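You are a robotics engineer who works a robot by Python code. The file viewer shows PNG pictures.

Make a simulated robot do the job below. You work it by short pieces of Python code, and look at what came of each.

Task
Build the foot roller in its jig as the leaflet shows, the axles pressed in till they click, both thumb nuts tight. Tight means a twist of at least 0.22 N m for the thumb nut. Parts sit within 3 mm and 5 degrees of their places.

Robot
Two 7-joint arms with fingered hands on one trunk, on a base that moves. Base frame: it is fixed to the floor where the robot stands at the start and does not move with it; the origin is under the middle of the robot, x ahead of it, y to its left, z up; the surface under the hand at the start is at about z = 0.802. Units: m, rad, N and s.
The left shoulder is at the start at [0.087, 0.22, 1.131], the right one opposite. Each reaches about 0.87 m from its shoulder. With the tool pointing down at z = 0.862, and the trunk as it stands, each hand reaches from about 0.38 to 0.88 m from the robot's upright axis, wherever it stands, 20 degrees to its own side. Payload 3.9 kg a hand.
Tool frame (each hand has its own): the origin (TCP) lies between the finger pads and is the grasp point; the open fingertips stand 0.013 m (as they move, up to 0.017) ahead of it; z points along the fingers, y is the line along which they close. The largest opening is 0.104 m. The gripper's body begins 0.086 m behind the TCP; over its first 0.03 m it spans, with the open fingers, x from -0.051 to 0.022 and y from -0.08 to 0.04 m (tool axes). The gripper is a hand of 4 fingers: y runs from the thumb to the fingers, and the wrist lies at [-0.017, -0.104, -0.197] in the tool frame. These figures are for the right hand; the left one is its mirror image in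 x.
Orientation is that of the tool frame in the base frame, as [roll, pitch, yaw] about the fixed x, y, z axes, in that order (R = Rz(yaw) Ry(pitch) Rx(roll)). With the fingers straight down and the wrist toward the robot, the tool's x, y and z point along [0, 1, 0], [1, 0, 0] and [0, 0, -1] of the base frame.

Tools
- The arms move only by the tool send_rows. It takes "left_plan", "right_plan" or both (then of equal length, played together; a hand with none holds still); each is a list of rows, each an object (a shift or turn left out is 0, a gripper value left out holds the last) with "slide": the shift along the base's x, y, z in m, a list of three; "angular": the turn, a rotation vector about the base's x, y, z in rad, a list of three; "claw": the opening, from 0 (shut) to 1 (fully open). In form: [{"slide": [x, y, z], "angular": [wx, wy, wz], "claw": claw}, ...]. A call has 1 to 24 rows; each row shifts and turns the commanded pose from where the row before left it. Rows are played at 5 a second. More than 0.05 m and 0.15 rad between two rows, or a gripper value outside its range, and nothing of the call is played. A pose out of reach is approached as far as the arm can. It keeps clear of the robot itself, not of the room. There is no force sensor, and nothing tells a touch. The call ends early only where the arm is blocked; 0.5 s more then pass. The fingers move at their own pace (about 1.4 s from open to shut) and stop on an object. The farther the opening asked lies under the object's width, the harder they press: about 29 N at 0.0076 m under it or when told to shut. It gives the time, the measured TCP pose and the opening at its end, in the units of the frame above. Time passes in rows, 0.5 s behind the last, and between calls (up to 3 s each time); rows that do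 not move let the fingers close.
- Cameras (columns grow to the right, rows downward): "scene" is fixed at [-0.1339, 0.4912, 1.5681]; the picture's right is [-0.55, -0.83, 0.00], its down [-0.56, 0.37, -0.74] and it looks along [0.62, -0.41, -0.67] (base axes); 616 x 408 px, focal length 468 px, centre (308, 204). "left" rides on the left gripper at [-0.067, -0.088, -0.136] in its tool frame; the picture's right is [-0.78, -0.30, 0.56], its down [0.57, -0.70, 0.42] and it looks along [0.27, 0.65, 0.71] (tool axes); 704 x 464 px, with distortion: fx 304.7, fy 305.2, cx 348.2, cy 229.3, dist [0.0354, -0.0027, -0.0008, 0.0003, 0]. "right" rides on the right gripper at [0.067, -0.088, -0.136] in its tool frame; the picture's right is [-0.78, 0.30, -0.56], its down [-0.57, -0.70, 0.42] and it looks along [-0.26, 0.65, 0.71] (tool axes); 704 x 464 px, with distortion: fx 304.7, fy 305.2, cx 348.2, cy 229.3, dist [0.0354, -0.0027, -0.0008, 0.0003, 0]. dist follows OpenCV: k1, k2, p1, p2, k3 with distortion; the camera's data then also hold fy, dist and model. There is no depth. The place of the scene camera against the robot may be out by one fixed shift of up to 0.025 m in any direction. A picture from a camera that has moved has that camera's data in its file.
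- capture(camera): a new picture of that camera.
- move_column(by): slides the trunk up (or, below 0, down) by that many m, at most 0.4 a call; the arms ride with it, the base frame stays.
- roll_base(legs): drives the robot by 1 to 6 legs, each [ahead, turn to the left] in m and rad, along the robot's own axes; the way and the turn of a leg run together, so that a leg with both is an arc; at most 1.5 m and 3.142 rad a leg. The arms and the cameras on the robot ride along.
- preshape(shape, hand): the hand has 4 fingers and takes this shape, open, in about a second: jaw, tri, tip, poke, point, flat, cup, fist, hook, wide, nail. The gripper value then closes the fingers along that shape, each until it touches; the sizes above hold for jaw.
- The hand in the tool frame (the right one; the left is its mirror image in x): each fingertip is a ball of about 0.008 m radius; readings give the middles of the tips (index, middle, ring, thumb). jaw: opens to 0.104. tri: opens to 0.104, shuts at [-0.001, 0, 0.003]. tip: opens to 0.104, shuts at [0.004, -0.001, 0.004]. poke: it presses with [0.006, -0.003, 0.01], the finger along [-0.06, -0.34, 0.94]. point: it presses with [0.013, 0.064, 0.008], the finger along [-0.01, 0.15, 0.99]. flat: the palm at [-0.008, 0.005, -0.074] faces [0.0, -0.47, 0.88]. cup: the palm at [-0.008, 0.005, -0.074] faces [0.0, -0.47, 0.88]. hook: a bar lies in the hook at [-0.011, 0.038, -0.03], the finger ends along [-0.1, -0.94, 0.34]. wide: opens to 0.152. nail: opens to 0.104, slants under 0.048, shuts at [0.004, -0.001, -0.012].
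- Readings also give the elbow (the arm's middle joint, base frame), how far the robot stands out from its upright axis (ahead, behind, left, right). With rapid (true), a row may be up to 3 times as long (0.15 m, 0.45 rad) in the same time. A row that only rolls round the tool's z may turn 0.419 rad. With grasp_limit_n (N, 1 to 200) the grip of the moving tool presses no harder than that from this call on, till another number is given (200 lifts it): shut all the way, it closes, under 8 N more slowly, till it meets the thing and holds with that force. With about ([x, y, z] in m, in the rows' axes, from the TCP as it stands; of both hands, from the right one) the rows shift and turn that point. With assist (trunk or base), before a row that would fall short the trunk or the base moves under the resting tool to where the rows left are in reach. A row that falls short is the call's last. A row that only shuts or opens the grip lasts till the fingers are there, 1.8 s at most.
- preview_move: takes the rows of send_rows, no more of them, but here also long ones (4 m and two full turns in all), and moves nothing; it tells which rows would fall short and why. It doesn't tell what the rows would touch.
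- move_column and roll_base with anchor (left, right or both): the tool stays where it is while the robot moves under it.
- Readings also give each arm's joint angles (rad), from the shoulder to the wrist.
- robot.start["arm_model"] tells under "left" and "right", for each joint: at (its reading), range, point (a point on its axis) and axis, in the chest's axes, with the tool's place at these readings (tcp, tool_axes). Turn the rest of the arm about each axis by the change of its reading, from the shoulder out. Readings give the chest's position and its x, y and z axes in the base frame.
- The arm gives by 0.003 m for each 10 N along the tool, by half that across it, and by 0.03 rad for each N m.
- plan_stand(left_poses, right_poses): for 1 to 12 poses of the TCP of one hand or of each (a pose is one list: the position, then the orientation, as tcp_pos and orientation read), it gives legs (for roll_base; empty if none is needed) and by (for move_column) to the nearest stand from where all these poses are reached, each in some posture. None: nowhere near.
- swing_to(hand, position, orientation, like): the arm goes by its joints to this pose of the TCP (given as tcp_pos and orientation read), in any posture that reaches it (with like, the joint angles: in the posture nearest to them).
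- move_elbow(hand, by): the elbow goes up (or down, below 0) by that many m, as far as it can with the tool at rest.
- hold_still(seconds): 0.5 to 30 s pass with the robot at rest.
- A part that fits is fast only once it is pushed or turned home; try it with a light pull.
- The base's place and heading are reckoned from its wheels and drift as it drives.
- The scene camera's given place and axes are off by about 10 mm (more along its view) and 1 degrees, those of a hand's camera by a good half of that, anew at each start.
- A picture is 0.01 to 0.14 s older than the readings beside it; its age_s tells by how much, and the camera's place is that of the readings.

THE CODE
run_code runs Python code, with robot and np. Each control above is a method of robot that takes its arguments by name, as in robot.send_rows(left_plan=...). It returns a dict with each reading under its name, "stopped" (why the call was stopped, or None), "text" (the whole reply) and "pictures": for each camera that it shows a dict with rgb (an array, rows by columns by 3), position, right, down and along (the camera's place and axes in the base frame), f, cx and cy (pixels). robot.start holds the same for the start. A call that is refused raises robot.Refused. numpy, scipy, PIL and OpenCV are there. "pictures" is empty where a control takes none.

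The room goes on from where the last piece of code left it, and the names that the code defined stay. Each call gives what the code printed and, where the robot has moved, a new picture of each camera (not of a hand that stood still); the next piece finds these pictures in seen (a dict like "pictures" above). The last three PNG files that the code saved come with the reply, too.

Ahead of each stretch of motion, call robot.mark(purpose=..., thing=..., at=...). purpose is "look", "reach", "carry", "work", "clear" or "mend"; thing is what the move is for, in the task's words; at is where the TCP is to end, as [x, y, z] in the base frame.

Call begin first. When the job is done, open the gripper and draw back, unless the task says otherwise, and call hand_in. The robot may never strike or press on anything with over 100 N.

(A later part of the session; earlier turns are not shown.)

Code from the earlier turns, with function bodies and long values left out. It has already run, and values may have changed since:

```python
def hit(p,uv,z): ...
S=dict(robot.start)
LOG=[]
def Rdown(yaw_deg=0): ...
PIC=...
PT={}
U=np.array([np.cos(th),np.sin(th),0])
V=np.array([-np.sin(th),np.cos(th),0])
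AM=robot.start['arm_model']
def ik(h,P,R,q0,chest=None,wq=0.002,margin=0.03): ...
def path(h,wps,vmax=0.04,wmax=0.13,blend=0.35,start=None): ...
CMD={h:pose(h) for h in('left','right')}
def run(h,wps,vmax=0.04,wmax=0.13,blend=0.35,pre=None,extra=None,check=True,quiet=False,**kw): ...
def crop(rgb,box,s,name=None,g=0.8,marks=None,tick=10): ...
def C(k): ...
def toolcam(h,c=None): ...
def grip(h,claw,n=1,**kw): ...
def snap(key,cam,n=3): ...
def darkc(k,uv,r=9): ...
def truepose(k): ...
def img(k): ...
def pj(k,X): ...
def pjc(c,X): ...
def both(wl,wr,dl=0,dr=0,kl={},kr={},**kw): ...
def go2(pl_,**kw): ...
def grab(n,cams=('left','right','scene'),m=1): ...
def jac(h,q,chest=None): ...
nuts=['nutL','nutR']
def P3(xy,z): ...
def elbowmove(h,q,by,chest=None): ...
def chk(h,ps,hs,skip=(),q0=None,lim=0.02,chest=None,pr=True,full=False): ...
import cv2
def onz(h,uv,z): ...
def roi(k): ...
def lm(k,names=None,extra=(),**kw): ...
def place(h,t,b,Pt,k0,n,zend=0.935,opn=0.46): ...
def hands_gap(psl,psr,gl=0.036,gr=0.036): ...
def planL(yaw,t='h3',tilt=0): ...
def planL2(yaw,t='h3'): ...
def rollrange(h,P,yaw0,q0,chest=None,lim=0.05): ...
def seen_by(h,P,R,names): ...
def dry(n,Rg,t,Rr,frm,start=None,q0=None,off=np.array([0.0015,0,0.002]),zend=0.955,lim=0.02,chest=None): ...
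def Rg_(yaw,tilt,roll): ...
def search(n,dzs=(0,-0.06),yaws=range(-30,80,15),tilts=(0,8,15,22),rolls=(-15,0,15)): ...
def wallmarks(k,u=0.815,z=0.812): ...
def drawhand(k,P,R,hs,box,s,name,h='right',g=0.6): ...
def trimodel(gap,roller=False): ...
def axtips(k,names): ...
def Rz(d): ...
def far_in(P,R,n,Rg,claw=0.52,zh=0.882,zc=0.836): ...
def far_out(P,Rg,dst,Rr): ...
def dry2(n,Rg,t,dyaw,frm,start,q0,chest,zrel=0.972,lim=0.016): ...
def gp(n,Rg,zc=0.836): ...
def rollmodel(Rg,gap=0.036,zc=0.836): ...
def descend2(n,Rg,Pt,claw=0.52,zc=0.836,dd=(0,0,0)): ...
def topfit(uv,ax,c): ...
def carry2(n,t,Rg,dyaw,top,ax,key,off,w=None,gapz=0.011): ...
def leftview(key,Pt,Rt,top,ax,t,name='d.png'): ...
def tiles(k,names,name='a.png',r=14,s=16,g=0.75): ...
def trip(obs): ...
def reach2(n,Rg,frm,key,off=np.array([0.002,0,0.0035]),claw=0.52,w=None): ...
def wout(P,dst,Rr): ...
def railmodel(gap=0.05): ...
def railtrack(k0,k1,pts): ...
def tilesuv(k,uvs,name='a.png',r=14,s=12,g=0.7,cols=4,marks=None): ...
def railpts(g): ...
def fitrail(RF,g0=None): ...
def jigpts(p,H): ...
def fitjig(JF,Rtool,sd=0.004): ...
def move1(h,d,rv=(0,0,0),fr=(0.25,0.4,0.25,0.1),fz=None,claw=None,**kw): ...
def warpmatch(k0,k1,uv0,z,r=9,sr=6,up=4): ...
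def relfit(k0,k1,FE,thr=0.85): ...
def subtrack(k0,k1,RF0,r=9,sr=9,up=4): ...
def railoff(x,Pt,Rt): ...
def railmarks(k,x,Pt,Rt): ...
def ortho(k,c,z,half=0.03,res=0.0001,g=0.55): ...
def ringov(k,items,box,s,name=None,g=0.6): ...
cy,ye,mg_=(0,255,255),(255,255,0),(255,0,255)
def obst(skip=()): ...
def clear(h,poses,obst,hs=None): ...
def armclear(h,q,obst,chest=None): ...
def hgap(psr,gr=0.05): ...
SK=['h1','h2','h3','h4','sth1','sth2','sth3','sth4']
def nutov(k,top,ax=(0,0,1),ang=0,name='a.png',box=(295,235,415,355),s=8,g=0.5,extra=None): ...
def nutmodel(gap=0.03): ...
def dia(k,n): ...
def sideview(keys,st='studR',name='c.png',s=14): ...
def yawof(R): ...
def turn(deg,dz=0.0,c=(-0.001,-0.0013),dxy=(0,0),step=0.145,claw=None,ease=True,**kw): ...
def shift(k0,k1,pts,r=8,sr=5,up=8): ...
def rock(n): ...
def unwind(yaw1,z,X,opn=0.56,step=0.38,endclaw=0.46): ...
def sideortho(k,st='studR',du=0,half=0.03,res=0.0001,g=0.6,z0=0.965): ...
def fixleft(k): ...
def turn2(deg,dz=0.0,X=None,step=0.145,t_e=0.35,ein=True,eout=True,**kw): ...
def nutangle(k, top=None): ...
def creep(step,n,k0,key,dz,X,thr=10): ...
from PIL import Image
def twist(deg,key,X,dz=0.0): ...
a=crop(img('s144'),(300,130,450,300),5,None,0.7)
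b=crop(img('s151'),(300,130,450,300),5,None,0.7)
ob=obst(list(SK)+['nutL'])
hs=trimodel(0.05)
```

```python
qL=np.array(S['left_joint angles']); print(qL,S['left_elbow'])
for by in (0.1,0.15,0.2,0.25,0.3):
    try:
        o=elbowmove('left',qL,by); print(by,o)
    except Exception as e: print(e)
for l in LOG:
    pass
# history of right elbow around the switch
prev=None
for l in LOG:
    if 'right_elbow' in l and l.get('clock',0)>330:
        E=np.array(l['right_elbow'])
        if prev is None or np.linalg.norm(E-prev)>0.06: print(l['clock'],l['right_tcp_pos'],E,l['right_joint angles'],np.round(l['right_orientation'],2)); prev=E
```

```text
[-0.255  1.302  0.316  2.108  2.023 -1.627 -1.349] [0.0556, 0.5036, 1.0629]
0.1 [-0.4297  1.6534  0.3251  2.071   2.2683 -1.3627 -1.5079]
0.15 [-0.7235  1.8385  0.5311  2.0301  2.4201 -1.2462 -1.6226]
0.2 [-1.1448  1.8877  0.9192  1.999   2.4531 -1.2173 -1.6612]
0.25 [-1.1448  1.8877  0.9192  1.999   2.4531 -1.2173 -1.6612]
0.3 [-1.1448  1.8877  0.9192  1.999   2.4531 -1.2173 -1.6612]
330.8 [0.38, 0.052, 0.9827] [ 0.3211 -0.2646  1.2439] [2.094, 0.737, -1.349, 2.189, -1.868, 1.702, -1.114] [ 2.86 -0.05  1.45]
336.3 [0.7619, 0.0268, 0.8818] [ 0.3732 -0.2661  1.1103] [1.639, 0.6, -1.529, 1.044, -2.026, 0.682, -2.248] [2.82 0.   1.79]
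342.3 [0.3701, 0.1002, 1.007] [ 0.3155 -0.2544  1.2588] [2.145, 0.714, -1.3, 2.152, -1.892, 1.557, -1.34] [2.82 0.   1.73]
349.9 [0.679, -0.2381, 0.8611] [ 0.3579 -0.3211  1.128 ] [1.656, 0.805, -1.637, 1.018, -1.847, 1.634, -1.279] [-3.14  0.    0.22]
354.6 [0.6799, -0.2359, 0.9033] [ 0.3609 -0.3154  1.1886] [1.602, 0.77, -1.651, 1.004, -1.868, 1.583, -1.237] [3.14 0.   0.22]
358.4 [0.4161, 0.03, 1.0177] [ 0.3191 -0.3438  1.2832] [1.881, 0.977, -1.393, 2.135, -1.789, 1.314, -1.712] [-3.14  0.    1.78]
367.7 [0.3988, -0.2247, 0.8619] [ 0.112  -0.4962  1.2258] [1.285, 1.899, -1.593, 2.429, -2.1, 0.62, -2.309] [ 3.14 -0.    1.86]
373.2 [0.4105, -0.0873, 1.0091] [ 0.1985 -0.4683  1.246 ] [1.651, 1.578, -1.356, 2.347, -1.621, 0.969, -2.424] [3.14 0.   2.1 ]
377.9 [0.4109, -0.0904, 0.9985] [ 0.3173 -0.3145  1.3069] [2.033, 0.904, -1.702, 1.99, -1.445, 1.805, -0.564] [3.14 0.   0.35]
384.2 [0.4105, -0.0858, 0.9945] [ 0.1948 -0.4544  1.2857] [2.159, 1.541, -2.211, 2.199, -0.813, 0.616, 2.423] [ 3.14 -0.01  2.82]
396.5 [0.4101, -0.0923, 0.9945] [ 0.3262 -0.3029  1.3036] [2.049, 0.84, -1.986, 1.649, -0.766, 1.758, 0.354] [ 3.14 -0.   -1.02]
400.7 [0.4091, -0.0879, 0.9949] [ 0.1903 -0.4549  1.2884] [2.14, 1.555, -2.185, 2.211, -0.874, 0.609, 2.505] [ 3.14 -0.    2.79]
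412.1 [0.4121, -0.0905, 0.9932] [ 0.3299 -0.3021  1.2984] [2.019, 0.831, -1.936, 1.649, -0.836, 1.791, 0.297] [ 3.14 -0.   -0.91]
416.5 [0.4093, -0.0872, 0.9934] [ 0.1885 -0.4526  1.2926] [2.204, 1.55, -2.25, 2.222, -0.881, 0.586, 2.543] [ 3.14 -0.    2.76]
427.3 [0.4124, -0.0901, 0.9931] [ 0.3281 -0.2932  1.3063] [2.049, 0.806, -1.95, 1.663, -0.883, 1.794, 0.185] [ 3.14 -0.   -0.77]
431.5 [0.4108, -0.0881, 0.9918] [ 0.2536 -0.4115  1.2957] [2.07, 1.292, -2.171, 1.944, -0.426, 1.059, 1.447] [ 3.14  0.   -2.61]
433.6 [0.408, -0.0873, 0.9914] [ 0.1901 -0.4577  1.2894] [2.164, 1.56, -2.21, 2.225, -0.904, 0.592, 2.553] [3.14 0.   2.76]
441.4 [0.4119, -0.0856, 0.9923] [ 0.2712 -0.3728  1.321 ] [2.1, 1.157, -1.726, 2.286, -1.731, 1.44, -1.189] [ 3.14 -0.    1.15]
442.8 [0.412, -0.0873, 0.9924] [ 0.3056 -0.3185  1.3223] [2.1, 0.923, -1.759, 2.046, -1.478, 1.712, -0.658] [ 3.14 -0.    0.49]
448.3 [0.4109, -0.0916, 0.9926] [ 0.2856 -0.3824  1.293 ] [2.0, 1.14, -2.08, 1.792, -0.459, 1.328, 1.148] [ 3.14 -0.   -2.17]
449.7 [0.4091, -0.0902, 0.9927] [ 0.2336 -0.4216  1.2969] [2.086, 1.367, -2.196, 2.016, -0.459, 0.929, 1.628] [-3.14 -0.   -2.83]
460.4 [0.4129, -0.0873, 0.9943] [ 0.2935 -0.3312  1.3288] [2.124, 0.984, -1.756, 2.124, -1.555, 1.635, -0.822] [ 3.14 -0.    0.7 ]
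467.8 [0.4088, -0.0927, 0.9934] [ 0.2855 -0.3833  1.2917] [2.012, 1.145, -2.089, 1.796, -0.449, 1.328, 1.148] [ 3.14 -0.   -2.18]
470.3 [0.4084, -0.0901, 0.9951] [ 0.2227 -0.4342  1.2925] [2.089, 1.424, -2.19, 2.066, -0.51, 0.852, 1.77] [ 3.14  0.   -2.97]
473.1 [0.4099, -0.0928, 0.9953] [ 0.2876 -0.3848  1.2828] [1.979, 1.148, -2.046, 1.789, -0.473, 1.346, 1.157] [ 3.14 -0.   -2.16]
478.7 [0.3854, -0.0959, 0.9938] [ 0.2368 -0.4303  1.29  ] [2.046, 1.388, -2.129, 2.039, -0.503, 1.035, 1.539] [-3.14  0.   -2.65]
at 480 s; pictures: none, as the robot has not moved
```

```python
print(rollrange('left',P3(PT['studL'],1.0),-120,qL))
print(rollrange('left',P3(PT['nutL'],0.83),-110,qL))
for y in (-245,-255):
    for P in ([0.385,-0.12,1.02],[0.385,-0.15,1.02],[0.37,-0.12,1.03]):
        print(y,P,seen_by('right',np.array(P),Rdown(y),['studL','tNL','tFL','D1']))
PN=P3(PT['nutL'],0.8297)
for yaw in (-105,-112,-120):
    wl=[(PN+[-0.01,0.05,0.045],Rdown(yaw),0.48),(PN+[0,0,0.028],Rdown(yaw),0.48)]
    rows,ps=path('left',wl); q1=chk('left',ps,trimodel(0.05),skip=list(SK),lim=0.04)
    ps2=[ps[-1],(PN,Rdown(yaw)),(PN+[0,0,0.06],Rdown(yaw)),(PN+[0,0,0.12],Rdown(yaw)),(PN+[-0.005,0,0.18],Rdown(yaw)),(P3(PT['studL'],1.018)+0.04*U,Rdown(yaw)),(P3(PT['studL'],1.012),Rdown(yaw)),(P3(PT['studL'],0.997),Rdown(yaw))]
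    q2=chk('left',ps2,trimodel(0.03),skip=list(SK)+['nutL'],q0=q1,lim=0.04)
    print(seen_by('left',*ps[-1],['nutL','bFL','bNL','tFL','tNL','studL','sbL']))
```

```text
(np.float64(0.0), [0.57, 1.06, -0.16, 2.34, 2.09, -1.72, -0.79], [(-104, 'q4', [0.46, 1.13, -0.07, 2.43, 2.01, -1.58, -0.59]), (-144, 'q6', [0.71, 0.95, -0.28, 2.23, 2.18, -1.94, -1.05])])
(np.float64(0.0), [0.38, 0.85, -0.37, 2.03, 1.59, -1.62, -1.07], [(34, 'q6', [0.07, 0.36, -0.66, 2.25, -0.31, -1.89, 1.19]), (-150, 'q6', [0.61, 0.77, -0.55, 1.84, 1.7, -1.96, -1.59])])
-245 [0.385, -0.12, 1.02] {'studL': ([455, 172], 'HID'), 'tNL': ([439, 154], ''), 'tFL': ([465, 185], 'HID'), 'D1': ([429, 209], 'HID')}
-245 [0.385, -0.15, 1.02] {'studL': ([464, 166], 'HID'), 'tNL': ([448, 149], ''), 'tFL': ([472, 179], 'HID'), 'D1': ([440, 200], 'HID')}
-245 [0.37, -0.12, 1.03] {'studL': ([455, 186], 'HID'), 'tNL': ([439, 168], 'HID'), 'tFL': ([465, 198], 'HID'), 'D1': ([429, 224], 'HID')}
-255 [0.385, -0.12, 1.02] {'studL': ([432, 143], ''), 'tNL': ([414, 126], ''), 'tFL': ([442, 154], 'HID'), 'D1': ([411, 186], 'HID')}
-255 [0.385, -0.15, 1.02] {'studL': ([439, 136], ''), 'tNL': ([422, 119], ''), 'tFL': ([448, 147], ''), 'D1': ([420, 175], 'HID')}
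-255 [0.37, -0.12, 1.03] {'studL': ([433, 158], 'HID'), 'tNL': ([415, 140], ''), 'tFL': ([443, 167], 'HID'), 'D1': ([413, 201], 'HID')}
l 7 rows mg 0.38 q4 @ 2 err 0.0 sig 0.323 fore (0.053, 'plate') {'postL': (0.038, 4), 'nutL': (0.019, 5), 'hold0': (0.037, 15), 'top': (0.021, 4), 'base': (0.024, 0)} [0.44, 1.02, -0.43, 2.09, 1.71, -1.47, -0.97] E [0.2, 0.45, 1.01]
l 7 rows mg 0.09 q4 @ 6 err 0.0 sig 0.35 fore (0.054, 'plate') {'postL': (0.031, 0), 'studL': (0.011, 15), 'top': (0.009, 5), 'base': (0.016, 1)} [0.47, 1.17, -0.1, 2.42, 2.03, -1.55, -0.62] E [0.19, 0.48, 1.05]
{'nutL': ([371, 301], 'HID'), 'bFL': ([445, 236], ''), 'bNL': ([492, 165], ''), 'tFL': ([277, 24], '')}
l 7 rows mg 0.39 q4 @ 1 err 0.0 sig 0.322 fore (0.043, 'plate') {'plate': (0.037, 24), 'postL': (0.034, 2), 'nutL': (0.019, 5), 'hold0': (0.035, 15), 'top': (0.018, 4), 'base': (0.022, 0)} [0.48, 0.99, -0.44, 2.04, 1.74, -1.55, -1.06] E [0.21, 0.45, 1.0]
l 7 rows mg 0.13 q4 @ 6 err 0.0 sig 0.373 fore (0.044, 'plate') {'plate': (0.035, 24), 'postL': (0.031, 0), 'studL': (0.011, 15), 'top': (0.009, 5), 'base': (0.014, 1)} [0.52, 1.14, -0.14, 2.38, 2.07, -1.61, -0.71] E [0.2, 0.47, 1.05]
{'nutL': ([371, 301], 'HID'), 'bFL': ([436, 229], ''), 'bNL': ([473, 159], ''), 'tFL': ([269, 21], '')}
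l 7 rows mg 0.33 q6 @ 4 err 0.0 sig 0.321 fore (0.033, 'plate') {'plate': (0.027, 24), 'postL': (0.031, 2), 'nutL': (0.019, 5), 'hold0': (0.034, 15), 'top': (0.015, 4), 'base': (0.02, 0)} [0.53, 0.96, -0.47, 2.0, 1.77, -1.64, -1.17] E [0.22, 0.44, 1.0]
l 7 rows mg 0.18 q4 @ 6 err 0.0 sig 0.399 fore (0.034, 'plate') {'plate': (0.025, 24), 'postL': (0.031, 0), 'studL': (0.011, 15), 'top': (0.009, 5), 'base': (0.012, 1)} [0.58, 1.1, -0.19, 2.34, 2.11, -1.69, -0.81] E [0.22, 0.46, 1.05]
{'nutL': ([371, 301], 'HID'), 'bFL': ([426, 223], ''), 'bNL': ([452, 154], ''), 'tFL': ([258, 22], '')}
at 480 s; pictures: none, as the robot has not moved
```

```python
robot.mark(purpose='reach',thing='left thumb nut',at=PN.tolist())
Pr=CMD['right'][0]
wr=[(Pr+[-0.003,-0.002,0.028],None,None),(np.array([0.385,-0.145,1.02]),Rdown(-263),0.5)]
wl=[(PN+[-0.008,0.05,0.045],Rdown(-105),0.5),(PN+[0,0.002,0.028],Rdown(-105),0.5)]
pl_=both(wl,wr,kr=dict(vmax=0.02,wmax=0.12,blend=0.2))
print(len(pl_[0]),[np.round(p[0],3).tolist() for p in pl_[3]])
chk('right',pl_[3],trimodel(0.02),skip=list(SK),lim=0.03)
go2(pl_)
grab(152,m=3); rock(152)
crop(img('l152'),(280,180,520,380),5,'a.png',0.6,marks=pj('l152',[PT['nutL'],PT['bFL'],PT['bNL']]))
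```

```text
PREVIEW ['every row is in reach', 'left fingertips at the last pose, as now bent (base frame): [[0.429, 0.136, 0.856], [0.45, 0.131, 0.856], [0.478, 0.163, 0.914], [0.456, 0.196, 0.857]]', 'right fingertips at the last pose, as now bent (base frame): [[0.379, -0.142, 1.02], [0.398, -0.146, 1.024], [0.417, -0.146, 1.088], [0.386, -0.144, 1.025]]']
7 [[0.374, -0.097, 0.991], [0.374, -0.098, 0.999], [0.372, -0.101, 1.015], [0.375, -0.112, 1.019], [0.379, -0.125, 1.019], [0.383, -0.138, 1.02], [0.385, -0.145, 1.02]]
r 6 rows mg 0.36 q3 @ 5 err 0.0 sig 0.437 fore (0.183, 'studR') {'studR': (0.025, 15), 'top': (0.004, 5)} [2.15, 1.69, -2.2, 2.14, -0.63, 1.01, 1.84] E [0.16, -0.47, 1.27]
stopped None t 481.8
left [0.4481 0.1634 0.8599] err [ 0.4 -0.8  2.2] [ 0.003 -0.004  0.002] 0.052 [0.438, 1.028, -0.415, 2.094, 1.717, -1.475, -0.962]
right [ 0.3862 -0.1475  1.0243] err [ 1.2 -2.5  4.3] [ 0.004 -0.002  0.001] 0.0508 [2.128, 1.691, -2.168, 2.133, -0.63, 1.023, 1.84]
rail shift mm U,V (scene) [ 0.4 -1. ] [0.99, 0.99] U (left) 3.4 0.41
at 482 s; pictures: scene, right, left, a.png
```

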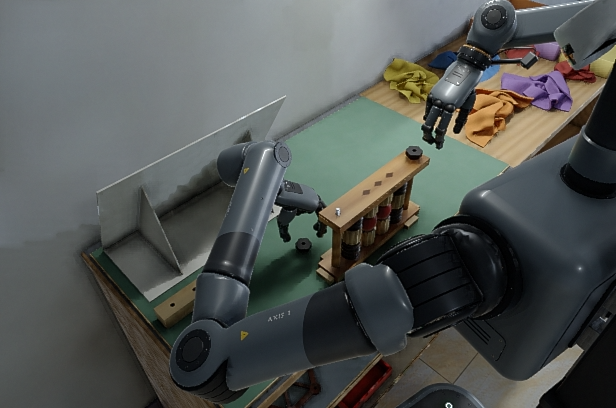

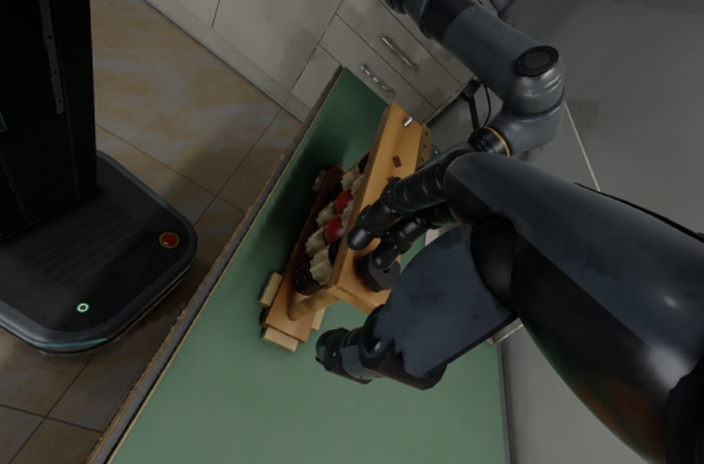

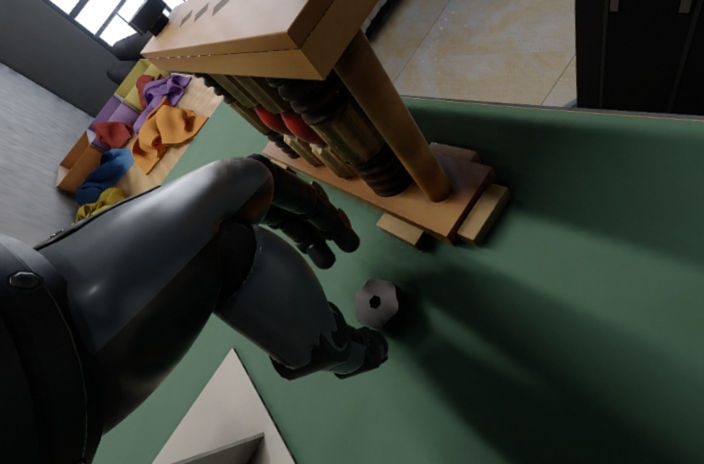

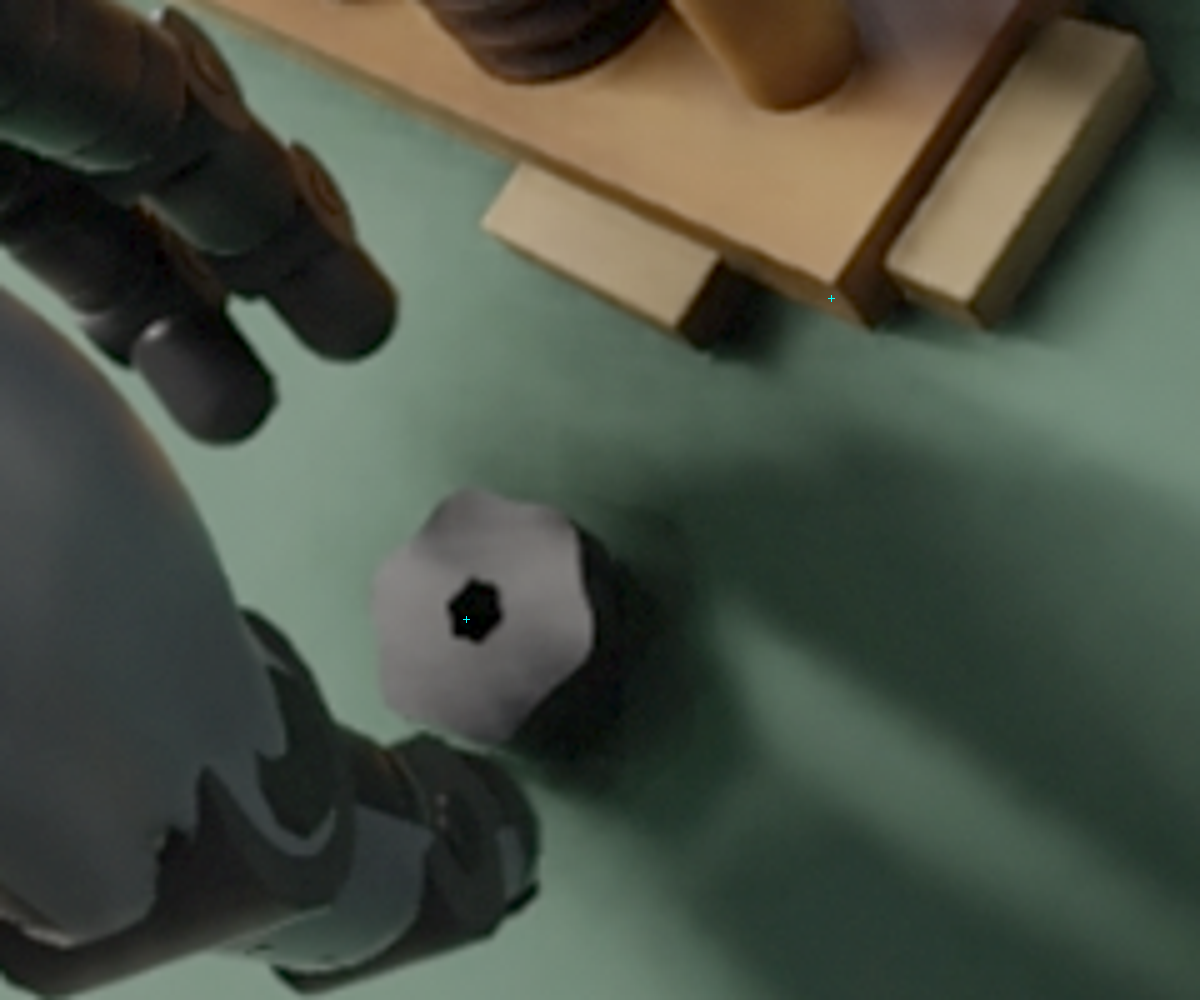

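```python
tiles('l152',['bFL','bNL','tFL','nutL'],r=12,s=16)
uvn=darkc('l152',(375,301.5),7)[0]; print(uvn)
Pt,Rt=truepose('l152'); print(Pt,CMD['left'][0])
print(hit('l152',uvn,0.8303))
print({n:PT[n] for n in ['bFL','bNL','tFL','tNL','studL','nutL']})
```

```text
bFL [445.7 239.1] origin (np.int64(434), np.int64(227))
bNL [492.6 169.4] origin (np.int64(481), np.int64(157))
tFL [284.   38.8] origin (np.int64(272), np.int64(27))
nutL [372.8 303.3] origin (np.int64(361), np.int64(291))
[374.688  301.8618]
[0.4469 0.1626 0.8616] [0.4477 0.1642 0.8577]
Traceback (most recent call last):
  File "code266", line 4, in <module>
    print(hit('l152',uvn,0.8303))
          ~~~^^^^^^^^^^^^^^^^^^^
  File "code2", line 17, in hit
    d=ray(p,uv); return p['position']+d*(z-p['position'][2])/d[2]
  File "code2", line 14, in ray
    n=cv2.undistortPoints(np.array([[uv]],float),Kof(p),Dof(p))[0,0]
                                                 ~~~^^^
  File "code2", line 3, in Kof
    def Kof(p): return np.array([[p['f'],0,p['cx']],[0,p.get('fy',p['f']),p['cy']],[0,0,1]])
                                  ~^^^^^
TypeError: string indices must be integers, not 'str'
at 482 s; pictures: a.png
```

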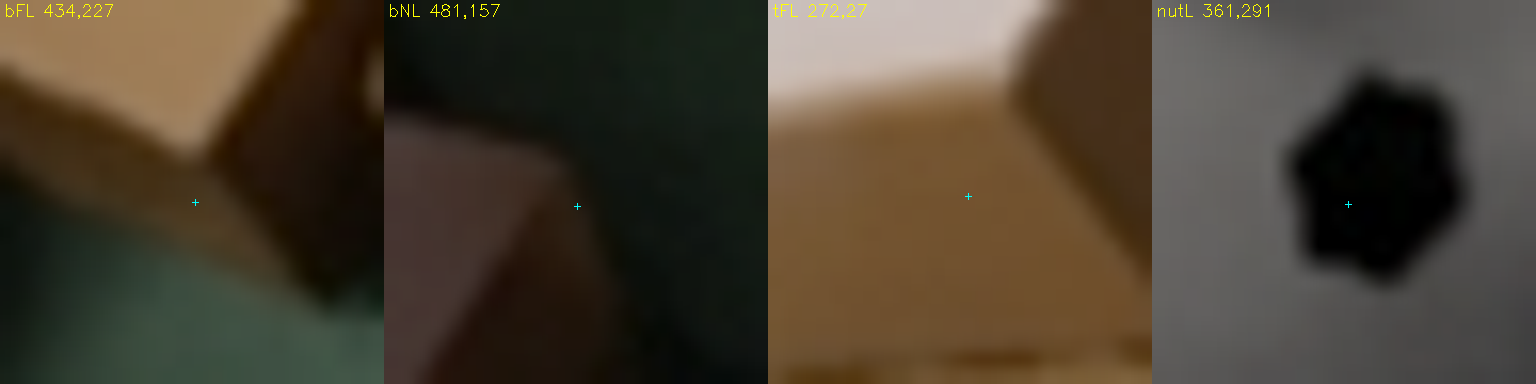

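```python
Pt,Rt=lm('l152',[],extra=[('bFL',(446.2,236.8),0.8),('bNL',(491.8,166.2),0.8),('tFL',(286.6,31.8),2.5)])
N=hit(C('l152'),uvn,0.8303); print('nut',N,'tool',Rt.inv().apply(N-Pt),'Pt',Pt)
for z in (0.029,0.031,0.033): print(z,onz('left',uvn,z))
```

```text
l152 [] maxres 1.91 true-cmd [ 0.6 -0.6  3.4] [-0.0018 -0.0001  0.0006]
nut [0.4473 0.1636 0.8303] tool [-0.0009  0.0001  0.0308] Pt [0.4483 0.1636 0.8611]
0.029 [-0.0016 -0.0008  0.029 ]
0.031 [-0.0009  0.0002  0.031 ]
0.033 [-0.0001  0.0013  0.033 ]
at 482 s; pictures: none, as the robot has not moved
```

```python
d=CMD['left'][1].apply([-0.0018,0.0014,0.0315]); print(d)
move1('left',d,fr=(0.5,0.35,0.15,0),fz=(0.25,0.4,0.25,0.1),claw=0.46)
grip('left',0.0,grasp_limit_n=10)
snap('l153','left',3); 
uv=darkc('l153',pjc(toolcam('left'),[0.001,-0.0015,-0.001])[0],7)[0]; print(uv,onz('left',uv,-0.001))
crop(img('l153'),(270,215,410,365),6,'a.png',0.5,marks=[uv])
```

```text
[-0.0021 -0.0009 -0.0315]
err mm [0.  0.8 3. ] rot [ 0.0002 -0.0052  0.0018] pos [0.4456 0.1641 0.8292] open 0.047 None 482.9
opening 0.0288 tips [[-0.0094, 0.02, 0.0033], [0.0111, 0.0189, 0.0037], [0.0302, -0.0075, -0.0549], [-0.0003, -0.0259, 0.0025]] err [0.1 0.7 3.2] None 484.2
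[348.1814 295.5627] [ 0.0007 -0.0041 -0.001 ]
at 484 s; pictures: scene, left, a.png
```

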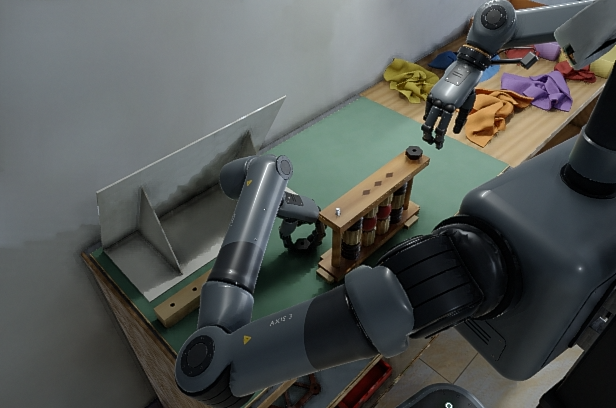

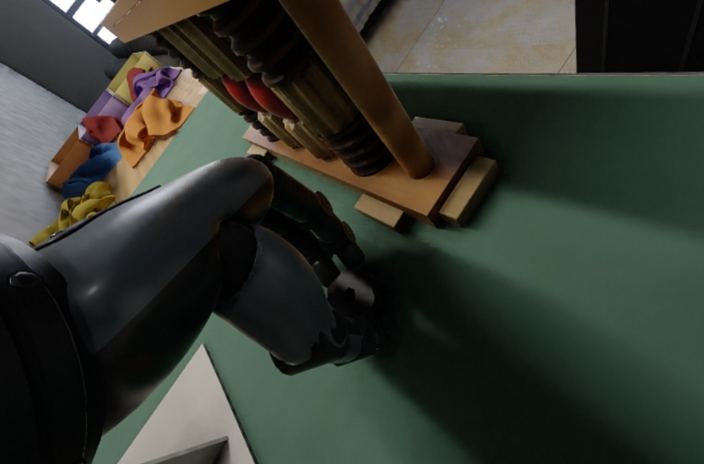

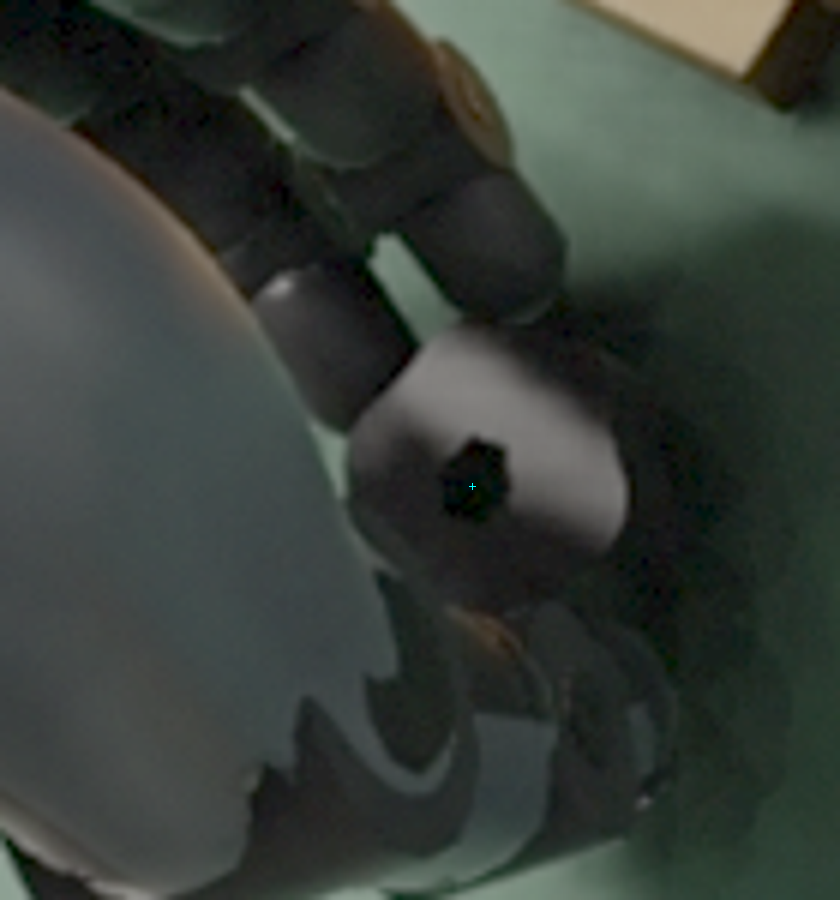

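```python
SL=PT['studL']+0.0003*U-0.0007*V
RL=Rdown(-106); cNL=np.array([0.0004,-0.0026,0])
Ph=P3(SL,1.0095)-RL.apply(cNL)-np.array([0.0005,0,0])
robot.mark(purpose='carry',thing='left thumb nut',at=P3(Ph,0.998).tolist())
P0=CMD['left'][0]
wl=[(P0+[0.002,0,0.03],None),(P0+[-0.004,-0.002,0.15],RL),(P3(Ph,1.022)+0.05*U,RL),(P3(Ph,1.02)+0.008*U,RL),(Ph,RL)]
rows,ps=path('left',wl,vmax=0.028)
chk('left',ps,nutmodel(0.03),skip=list(SK)+['nutL'],lim=0.03)
run('left',wl,vmax=0.028)
grab(154,m=3)
crop(img('l154'),(280,225,440,375),6,'a.png',0.5)
uv=pj('r154',PT['studL'])[0]; print(uv)
crop(img('r154'),(uv[0]-40,uv[1]-45,uv[0]+40,uv[1]+35),11,'b.png',0.5)
crop(img('s154'),(308,170,368,235),14,'c.png',0.6)
```

```text
l 11 rows mg 0.1 q4 @ 10 err 0.0 sig 0.355 fore (0.054, 'plate') {'table': (-0.004, 33), 'studL': (0.003, 33), 'top': (0.016, 33), 'base': (0.014, 1)} [0.51, 1.16, -0.1, 2.41, 2.06, -1.57, -0.6] E [0.2, 0.47, 1.06]
11 rows; err mm [-1.7  0.6  3.1] rot [ 0.002 -0.002  0.002]
left [0.36   0.1371 1.0126] [-3.139 -0.001 -0.277] open 0.0261 q [0.52, 1.176, -0.086, 2.416, 2.08, -1.567, -0.595] elb [0.199, 0.4786, 1.0586]
t 486.8 stopped None chest [-0.0004, 0.0002, 1.1314]
[412.7772 114.8059]
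at 487 s; pictures: scene, left, a.png, b.png, c.png
```

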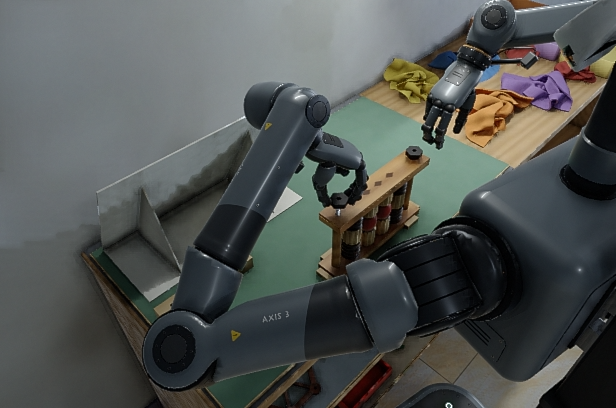

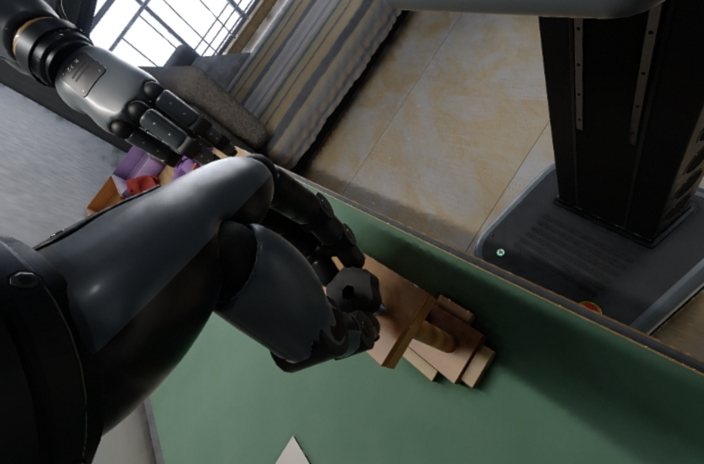

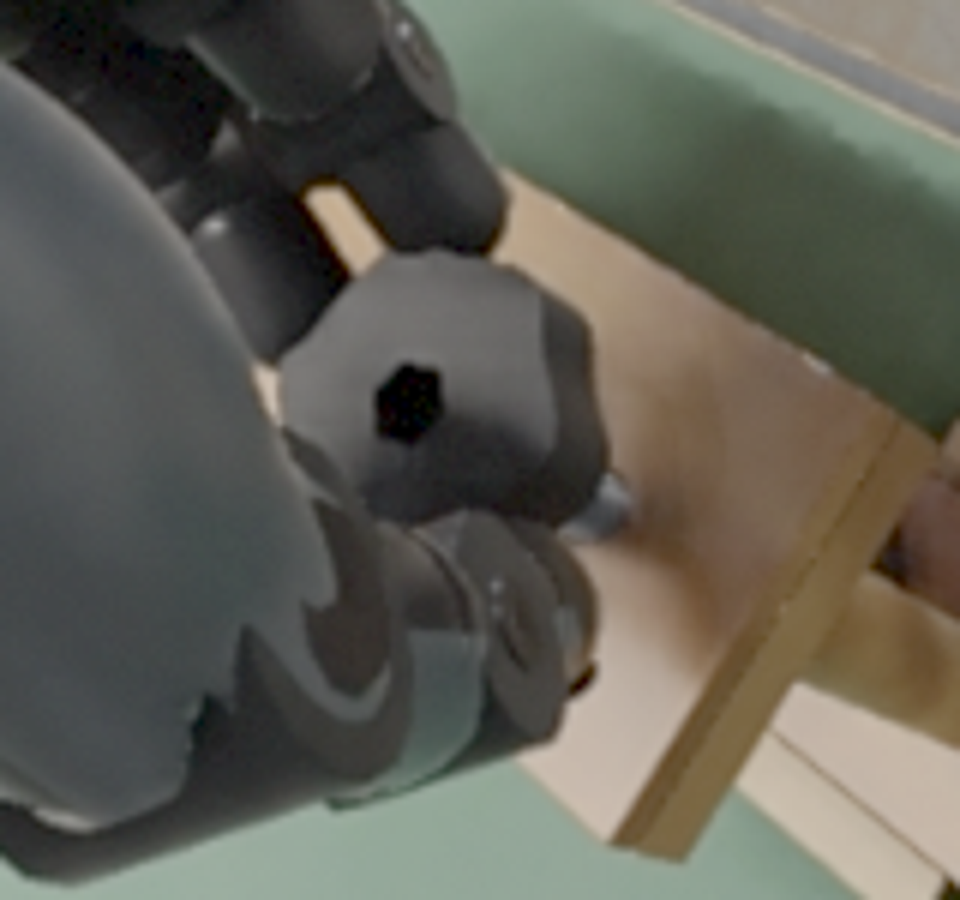

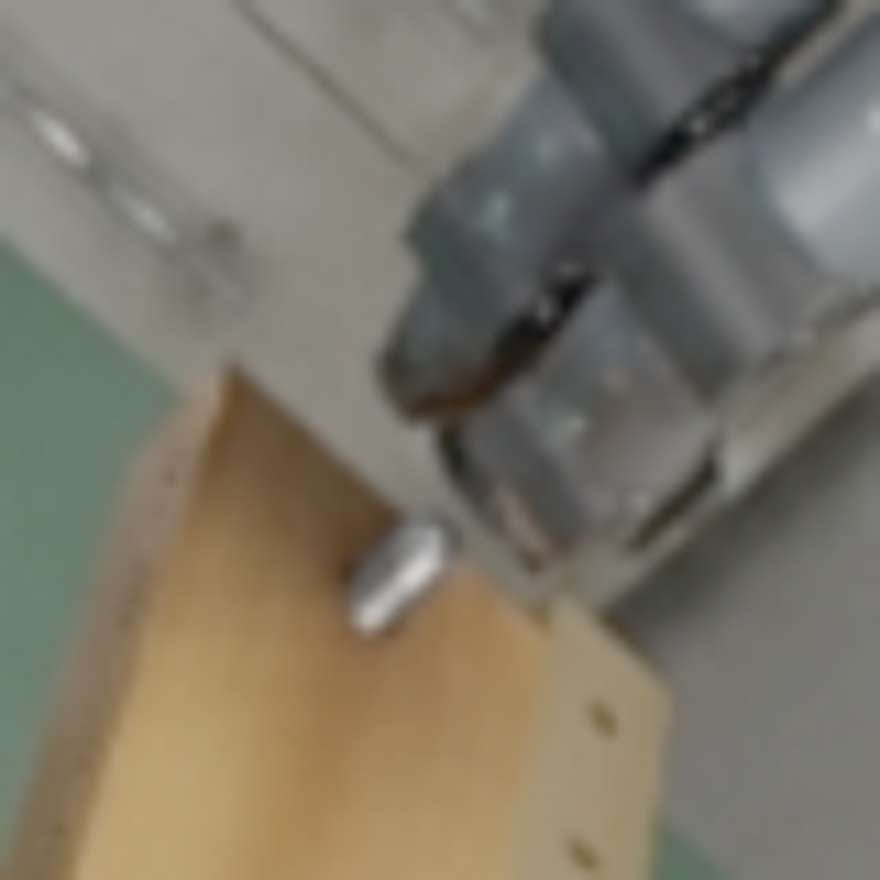

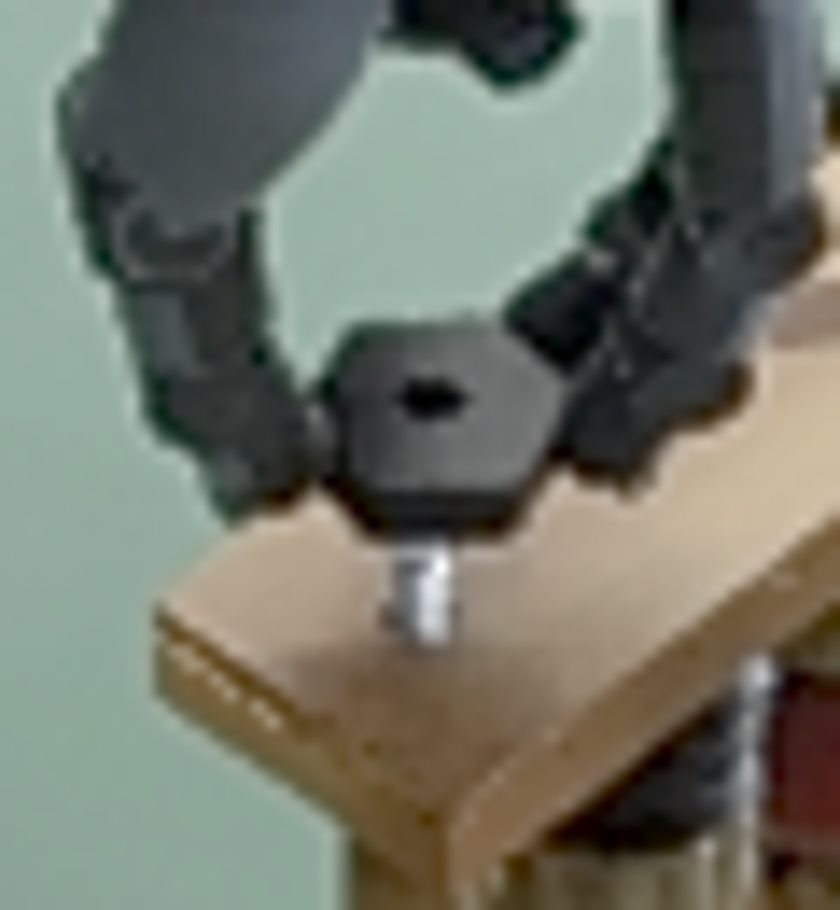

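```python
tiles('l154',['tNL','tFL','bNL','bFL'],r=12,s=16,g=0.55)
tiles('s154',['tNL','tFL','D1','D2'],name='b.png',r=8,s=24,g=0.7)
uvh=darkc('l154',(347.8,291.5),7)[0]; uvs=darkc('s154',(338.5,197.9),3)[0]; print(uvh,uvs,S['left_fingertips'])
for z in (-0.003,-0.002,-0.001,0,0.001): print(z,onz('left',uvh,z))
```

```text
tNL [425.8 296. ] origin (np.int64(414), np.int64(284))
tFL [378.8 370.8] origin (np.int64(367), np.int64(359))
bNL [482.6 336.9] origin (np.int64(471), np.int64(325))
bFL [452.9 385.8] origin (np.int64(441), np.int64(374))
tNL [338.8 227.5] origin (np.int64(331), np.int64(220))
tFL [317.2 212.6] origin (np.int64(309), np.int64(205))
D1 [365.  192.6] origin (np.int64(357), np.int64(185))
D2 [376.9 183.8] origin (np.int64(369), np.int64(176))
[348.7308 293.4306] [337.2842 198.1305] [[-0.0079, 0.019, 0.004], [0.0111, 0.0189, 0.0037], [0.0304, -0.004, -0.0644], [-0.0001, -0.024, 0.002]]
-0.003 [-0.0011 -0.0044 -0.003 ]
-0.002 [-0.0006 -0.0037 -0.002 ]
-0.001 [-0.0001 -0.0031 -0.001 ]
0 [ 0.0004 -0.0025  0.    ]
0.001 [ 0.0008 -0.0019  0.001 ]
at 487 s; pictures: a.png, b.png
```

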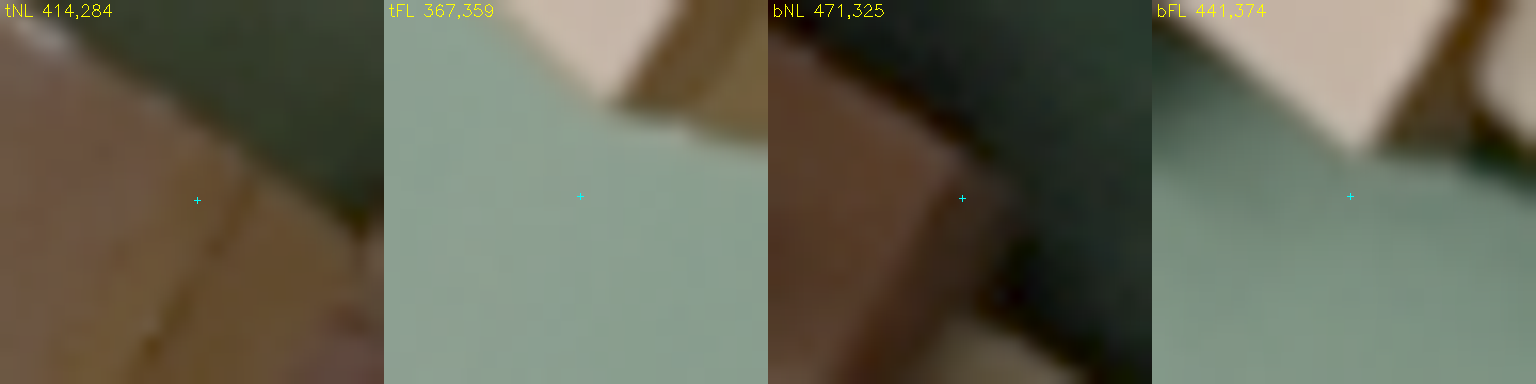

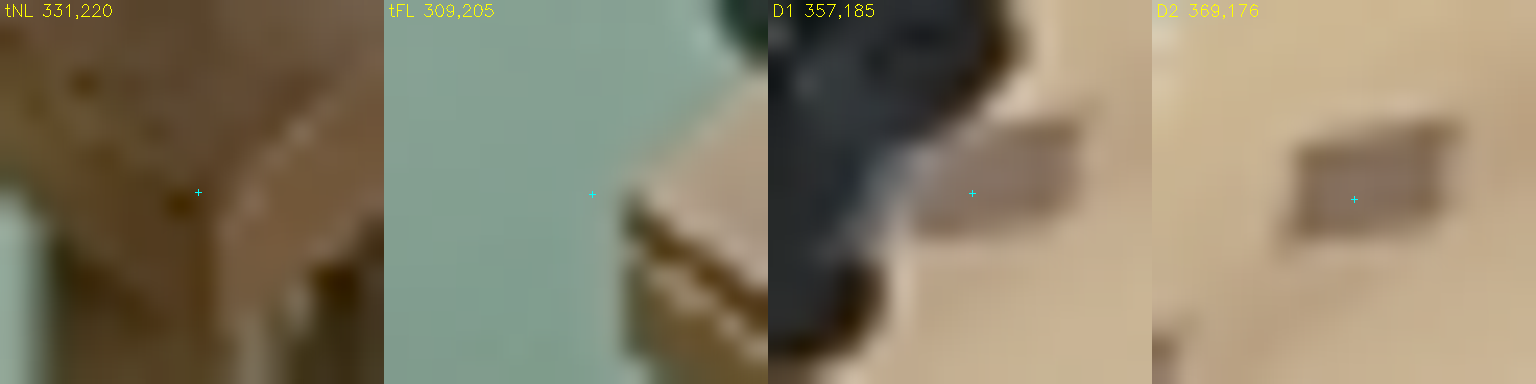

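```python
Pt,Rt=lm('l154',[],extra=[('tNL',(426.3,292.6),0.7),('tFL',(380.5,365.3),0.5),('bNL',(482.6,334.4),0.7),('bFL',(453.4,383.2),0.7)])
def nutov2(k,top,ang=0,ax=(0,0,1),box=(305,245,405,345),s=9,g=0.45,extra=None,name='a.png',H=0.0105):
    h=PIC[k][0]; tc=toolcam(h); ax=np.array(ax,float); ax/=np.linalg.norm(ax); e1=np.cross([0,1,0],ax); e1/=np.linalg.norm(e1); e2=np.cross(ax,e1)
    im=crop(img(k),box,s,None,g)
    def dot(uv,col,rad=1): cv2.circle(im,(int(round((uv[0]-box[0]+0.5)*s-0.5)),int(round((uv[1]-box[1]+0.5)*s-0.5))),rad,col,-1)
    for z,rf,col in ((0,lambda t:0.0164+0.0011*np.cos(6*(t-np.radians(ang))),cy),(H,lambda t:0.0164+0.0011*np.cos(6*(t-np.radians(ang))),ye),(0,lambda t:0.0042,cy)):
        for t in np.linspace(0,2*np.pi,48,endpoint=False): dot(pjc(tc,top+ax*z+rf(t)*(np.cos(t)*e2+np.sin(t)*e1))[0],col)
    if extra is not None:
        for uv in extra: dot(uv,(0,255,0),2)
    if name: Image.fromarray(im).save(name)
    return im
ring=lambda P,r,n=16: np.array([P+r*np.array([np.cos(t),np.sin(t),0]) for t in np.linspace(0,2*np.pi,n,endpoint=False)])
uvh=np.array([347.8,291.6]); tL=onz('left',uvh,-0.0005); print(tL)
nutov2('l154',tL,ang=-8,extra=pj('l154',np.vstack([ring(P3(PT['studL'],0.9757),0.004),ring(PT['studL'],0.004)])))
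for z in (-0.002,-0.0005,0.001):
    t_=onz('left',uvh,z); W=Pt+Rt.apply(t_); print(z,np.round(W,4),'rel stud U,V,z',np.round(np.array([(W-PT['studL'])@U,(W-PT['studL'])@V,W[2]-PT['studL'][2]])*1000,1),'scene',np.round(pj('s154',W)[0],2))
print(pj('s154',[PT['studL'],P3(PT['studL'],0.9757)]))
# scene offset from the free stud in s151
crop(img('s151'),(326,200,350,224),30,'b.png',0.8,marks=pj('s151',[PT['studL'],P3(PT['studL'],0.9757)]))
crop(img('s154'),(324,186,354,220),26,'c.png',0.6,marks=pj('s154',[Pt+Rt.apply(tL),PT['studL'],P3(PT['studL'],0.9757)]))
```

```text
l154 [] maxres 0.58 true-cmd [-0.7  2.1  5. ] [-0.0004 -0.0006  0.0017]
[ 0.0003 -0.0014 -0.0005]
-0.002 [0.3613 0.141  1.0165] rel stud U,V,z [-1.3  1.8 29.1] scene [336.96 198.1 ]
-0.0005 [0.3617 0.1399 1.015 ] rel stud U,V,z [-1.1  0.6 27.6] scene [337.29 198.35]
0.001 [0.3622 0.1388 1.0135] rel stud U,V,z [-0.9 -0.6 26.1] scene [337.63 198.6 ]
[[336.6238 209.0282]
 [336.434  213.6049]]
at 487 s; pictures: a.png, b.png, c.png
```

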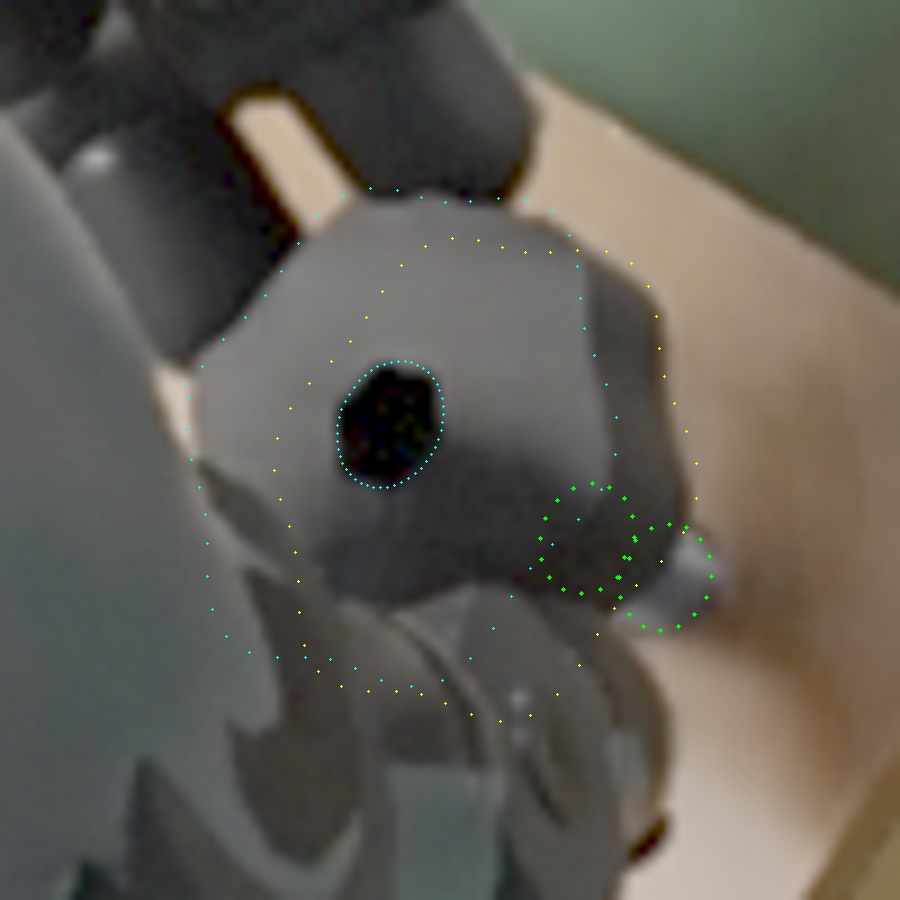

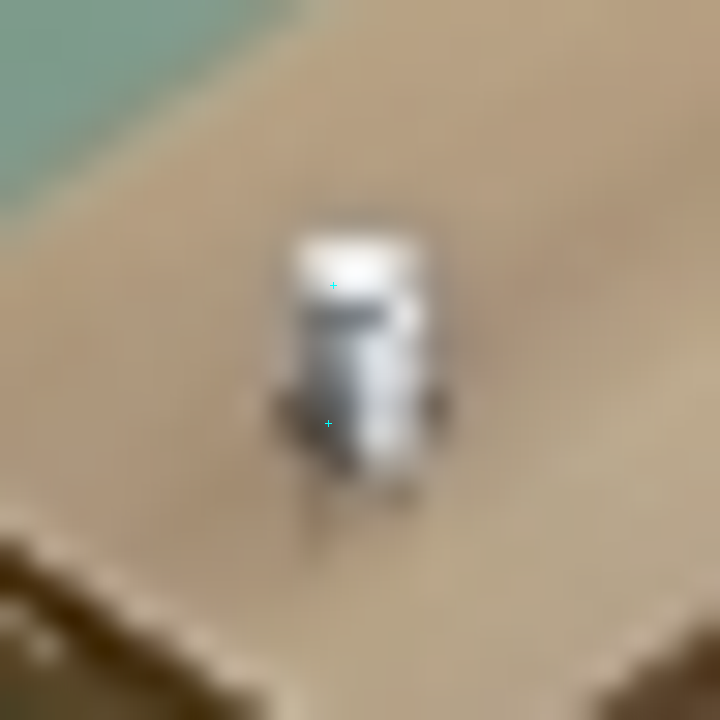

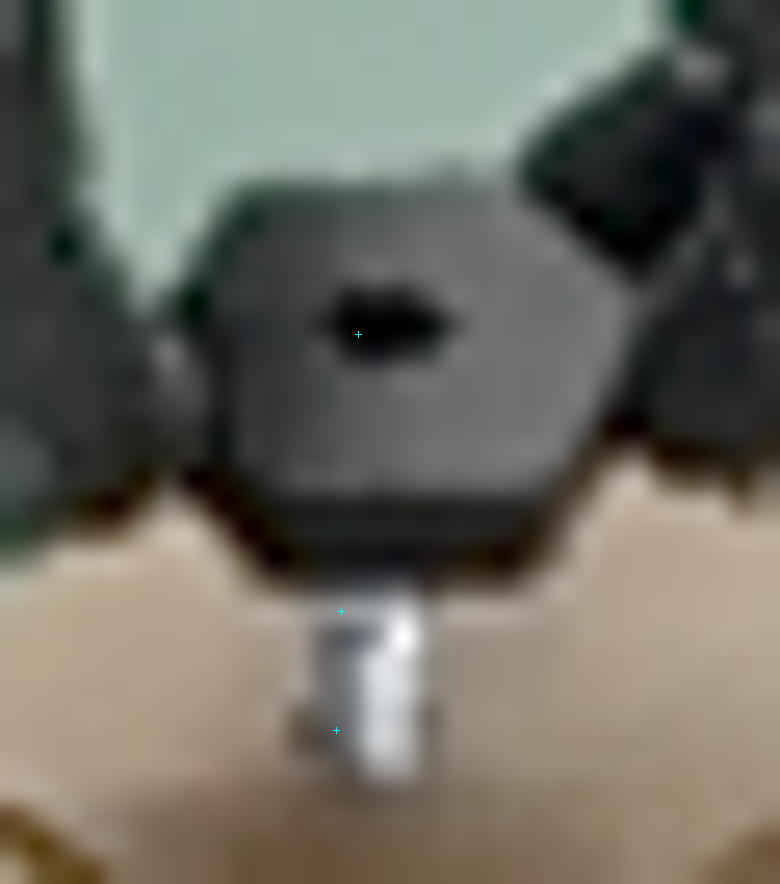

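```python
move1('left',0.001*U+np.array([0,0,-0.0125]),fr=(0.6,0.4,0,0,0),fz=(0.25,0.3,0.22,0.15,0.08))
grab(155,m=3); print(S['left_fingertips'])
print('nut shift',shift('l154','l155',[uvh],r=8),'rail',shift('s154','s155',pj('s154',[PT['D2'],PT['D3']]),r=5), 'nut scene',shift('s154','s155',[(338.5,197.9)],r=4,sr=8))
a=crop(img('l154'),(305,245,445,375),5,None,0.45); b=crop(img('l155'),(305,245,445,375),5,None,0.45)
Image.fromarray(np.hstack([a,b])).save('a.png')
a=crop(img('r154'),(385,85,445,145),12,None,0.5); b=crop(img('r155'),(385,85,445,145),12,None,0.5)
Image.fromarray(np.hstack([a,b])).save('b.png')
tiles('l155',['tNL','tFL','bNL','bFL'],name='c.png',r=12,s=16,g=0.55)
```

```text
err mm [-0.7  0.3  2.4] rot [0.0028 0.0002 0.0023] pos [0.362  0.137  0.9994] open 0.0266 None 488.3
[[-0.0079, 0.019, 0.004], [0.0111, 0.0189, 0.0037], [0.0304, -0.004, -0.0644], [-0.0001, -0.024, 0.002]]
nut shift [(np.float64(0.0), np.float64(0.0), 0.99)] rail [(np.float64(0.0), np.float64(0.0), 1.0), (np.float64(0.0), np.float64(0.0), 1.0)] nut scene [(np.float64(-0.5), np.float64(5.12), 0.98)]
tNL [419.7 288.1] origin (np.int64(408), np.int64(276))
tFL [370.3 366. ] origin (np.int64(358), np.int64(354))
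bNL [480.4 333.2] origin (np.int64(468), np.int64(321))
bFL [449.7 383.4] origin (np.int64(438), np.int64(371))
at 488 s; pictures: scene, left, a.png, b.png, c.png
```

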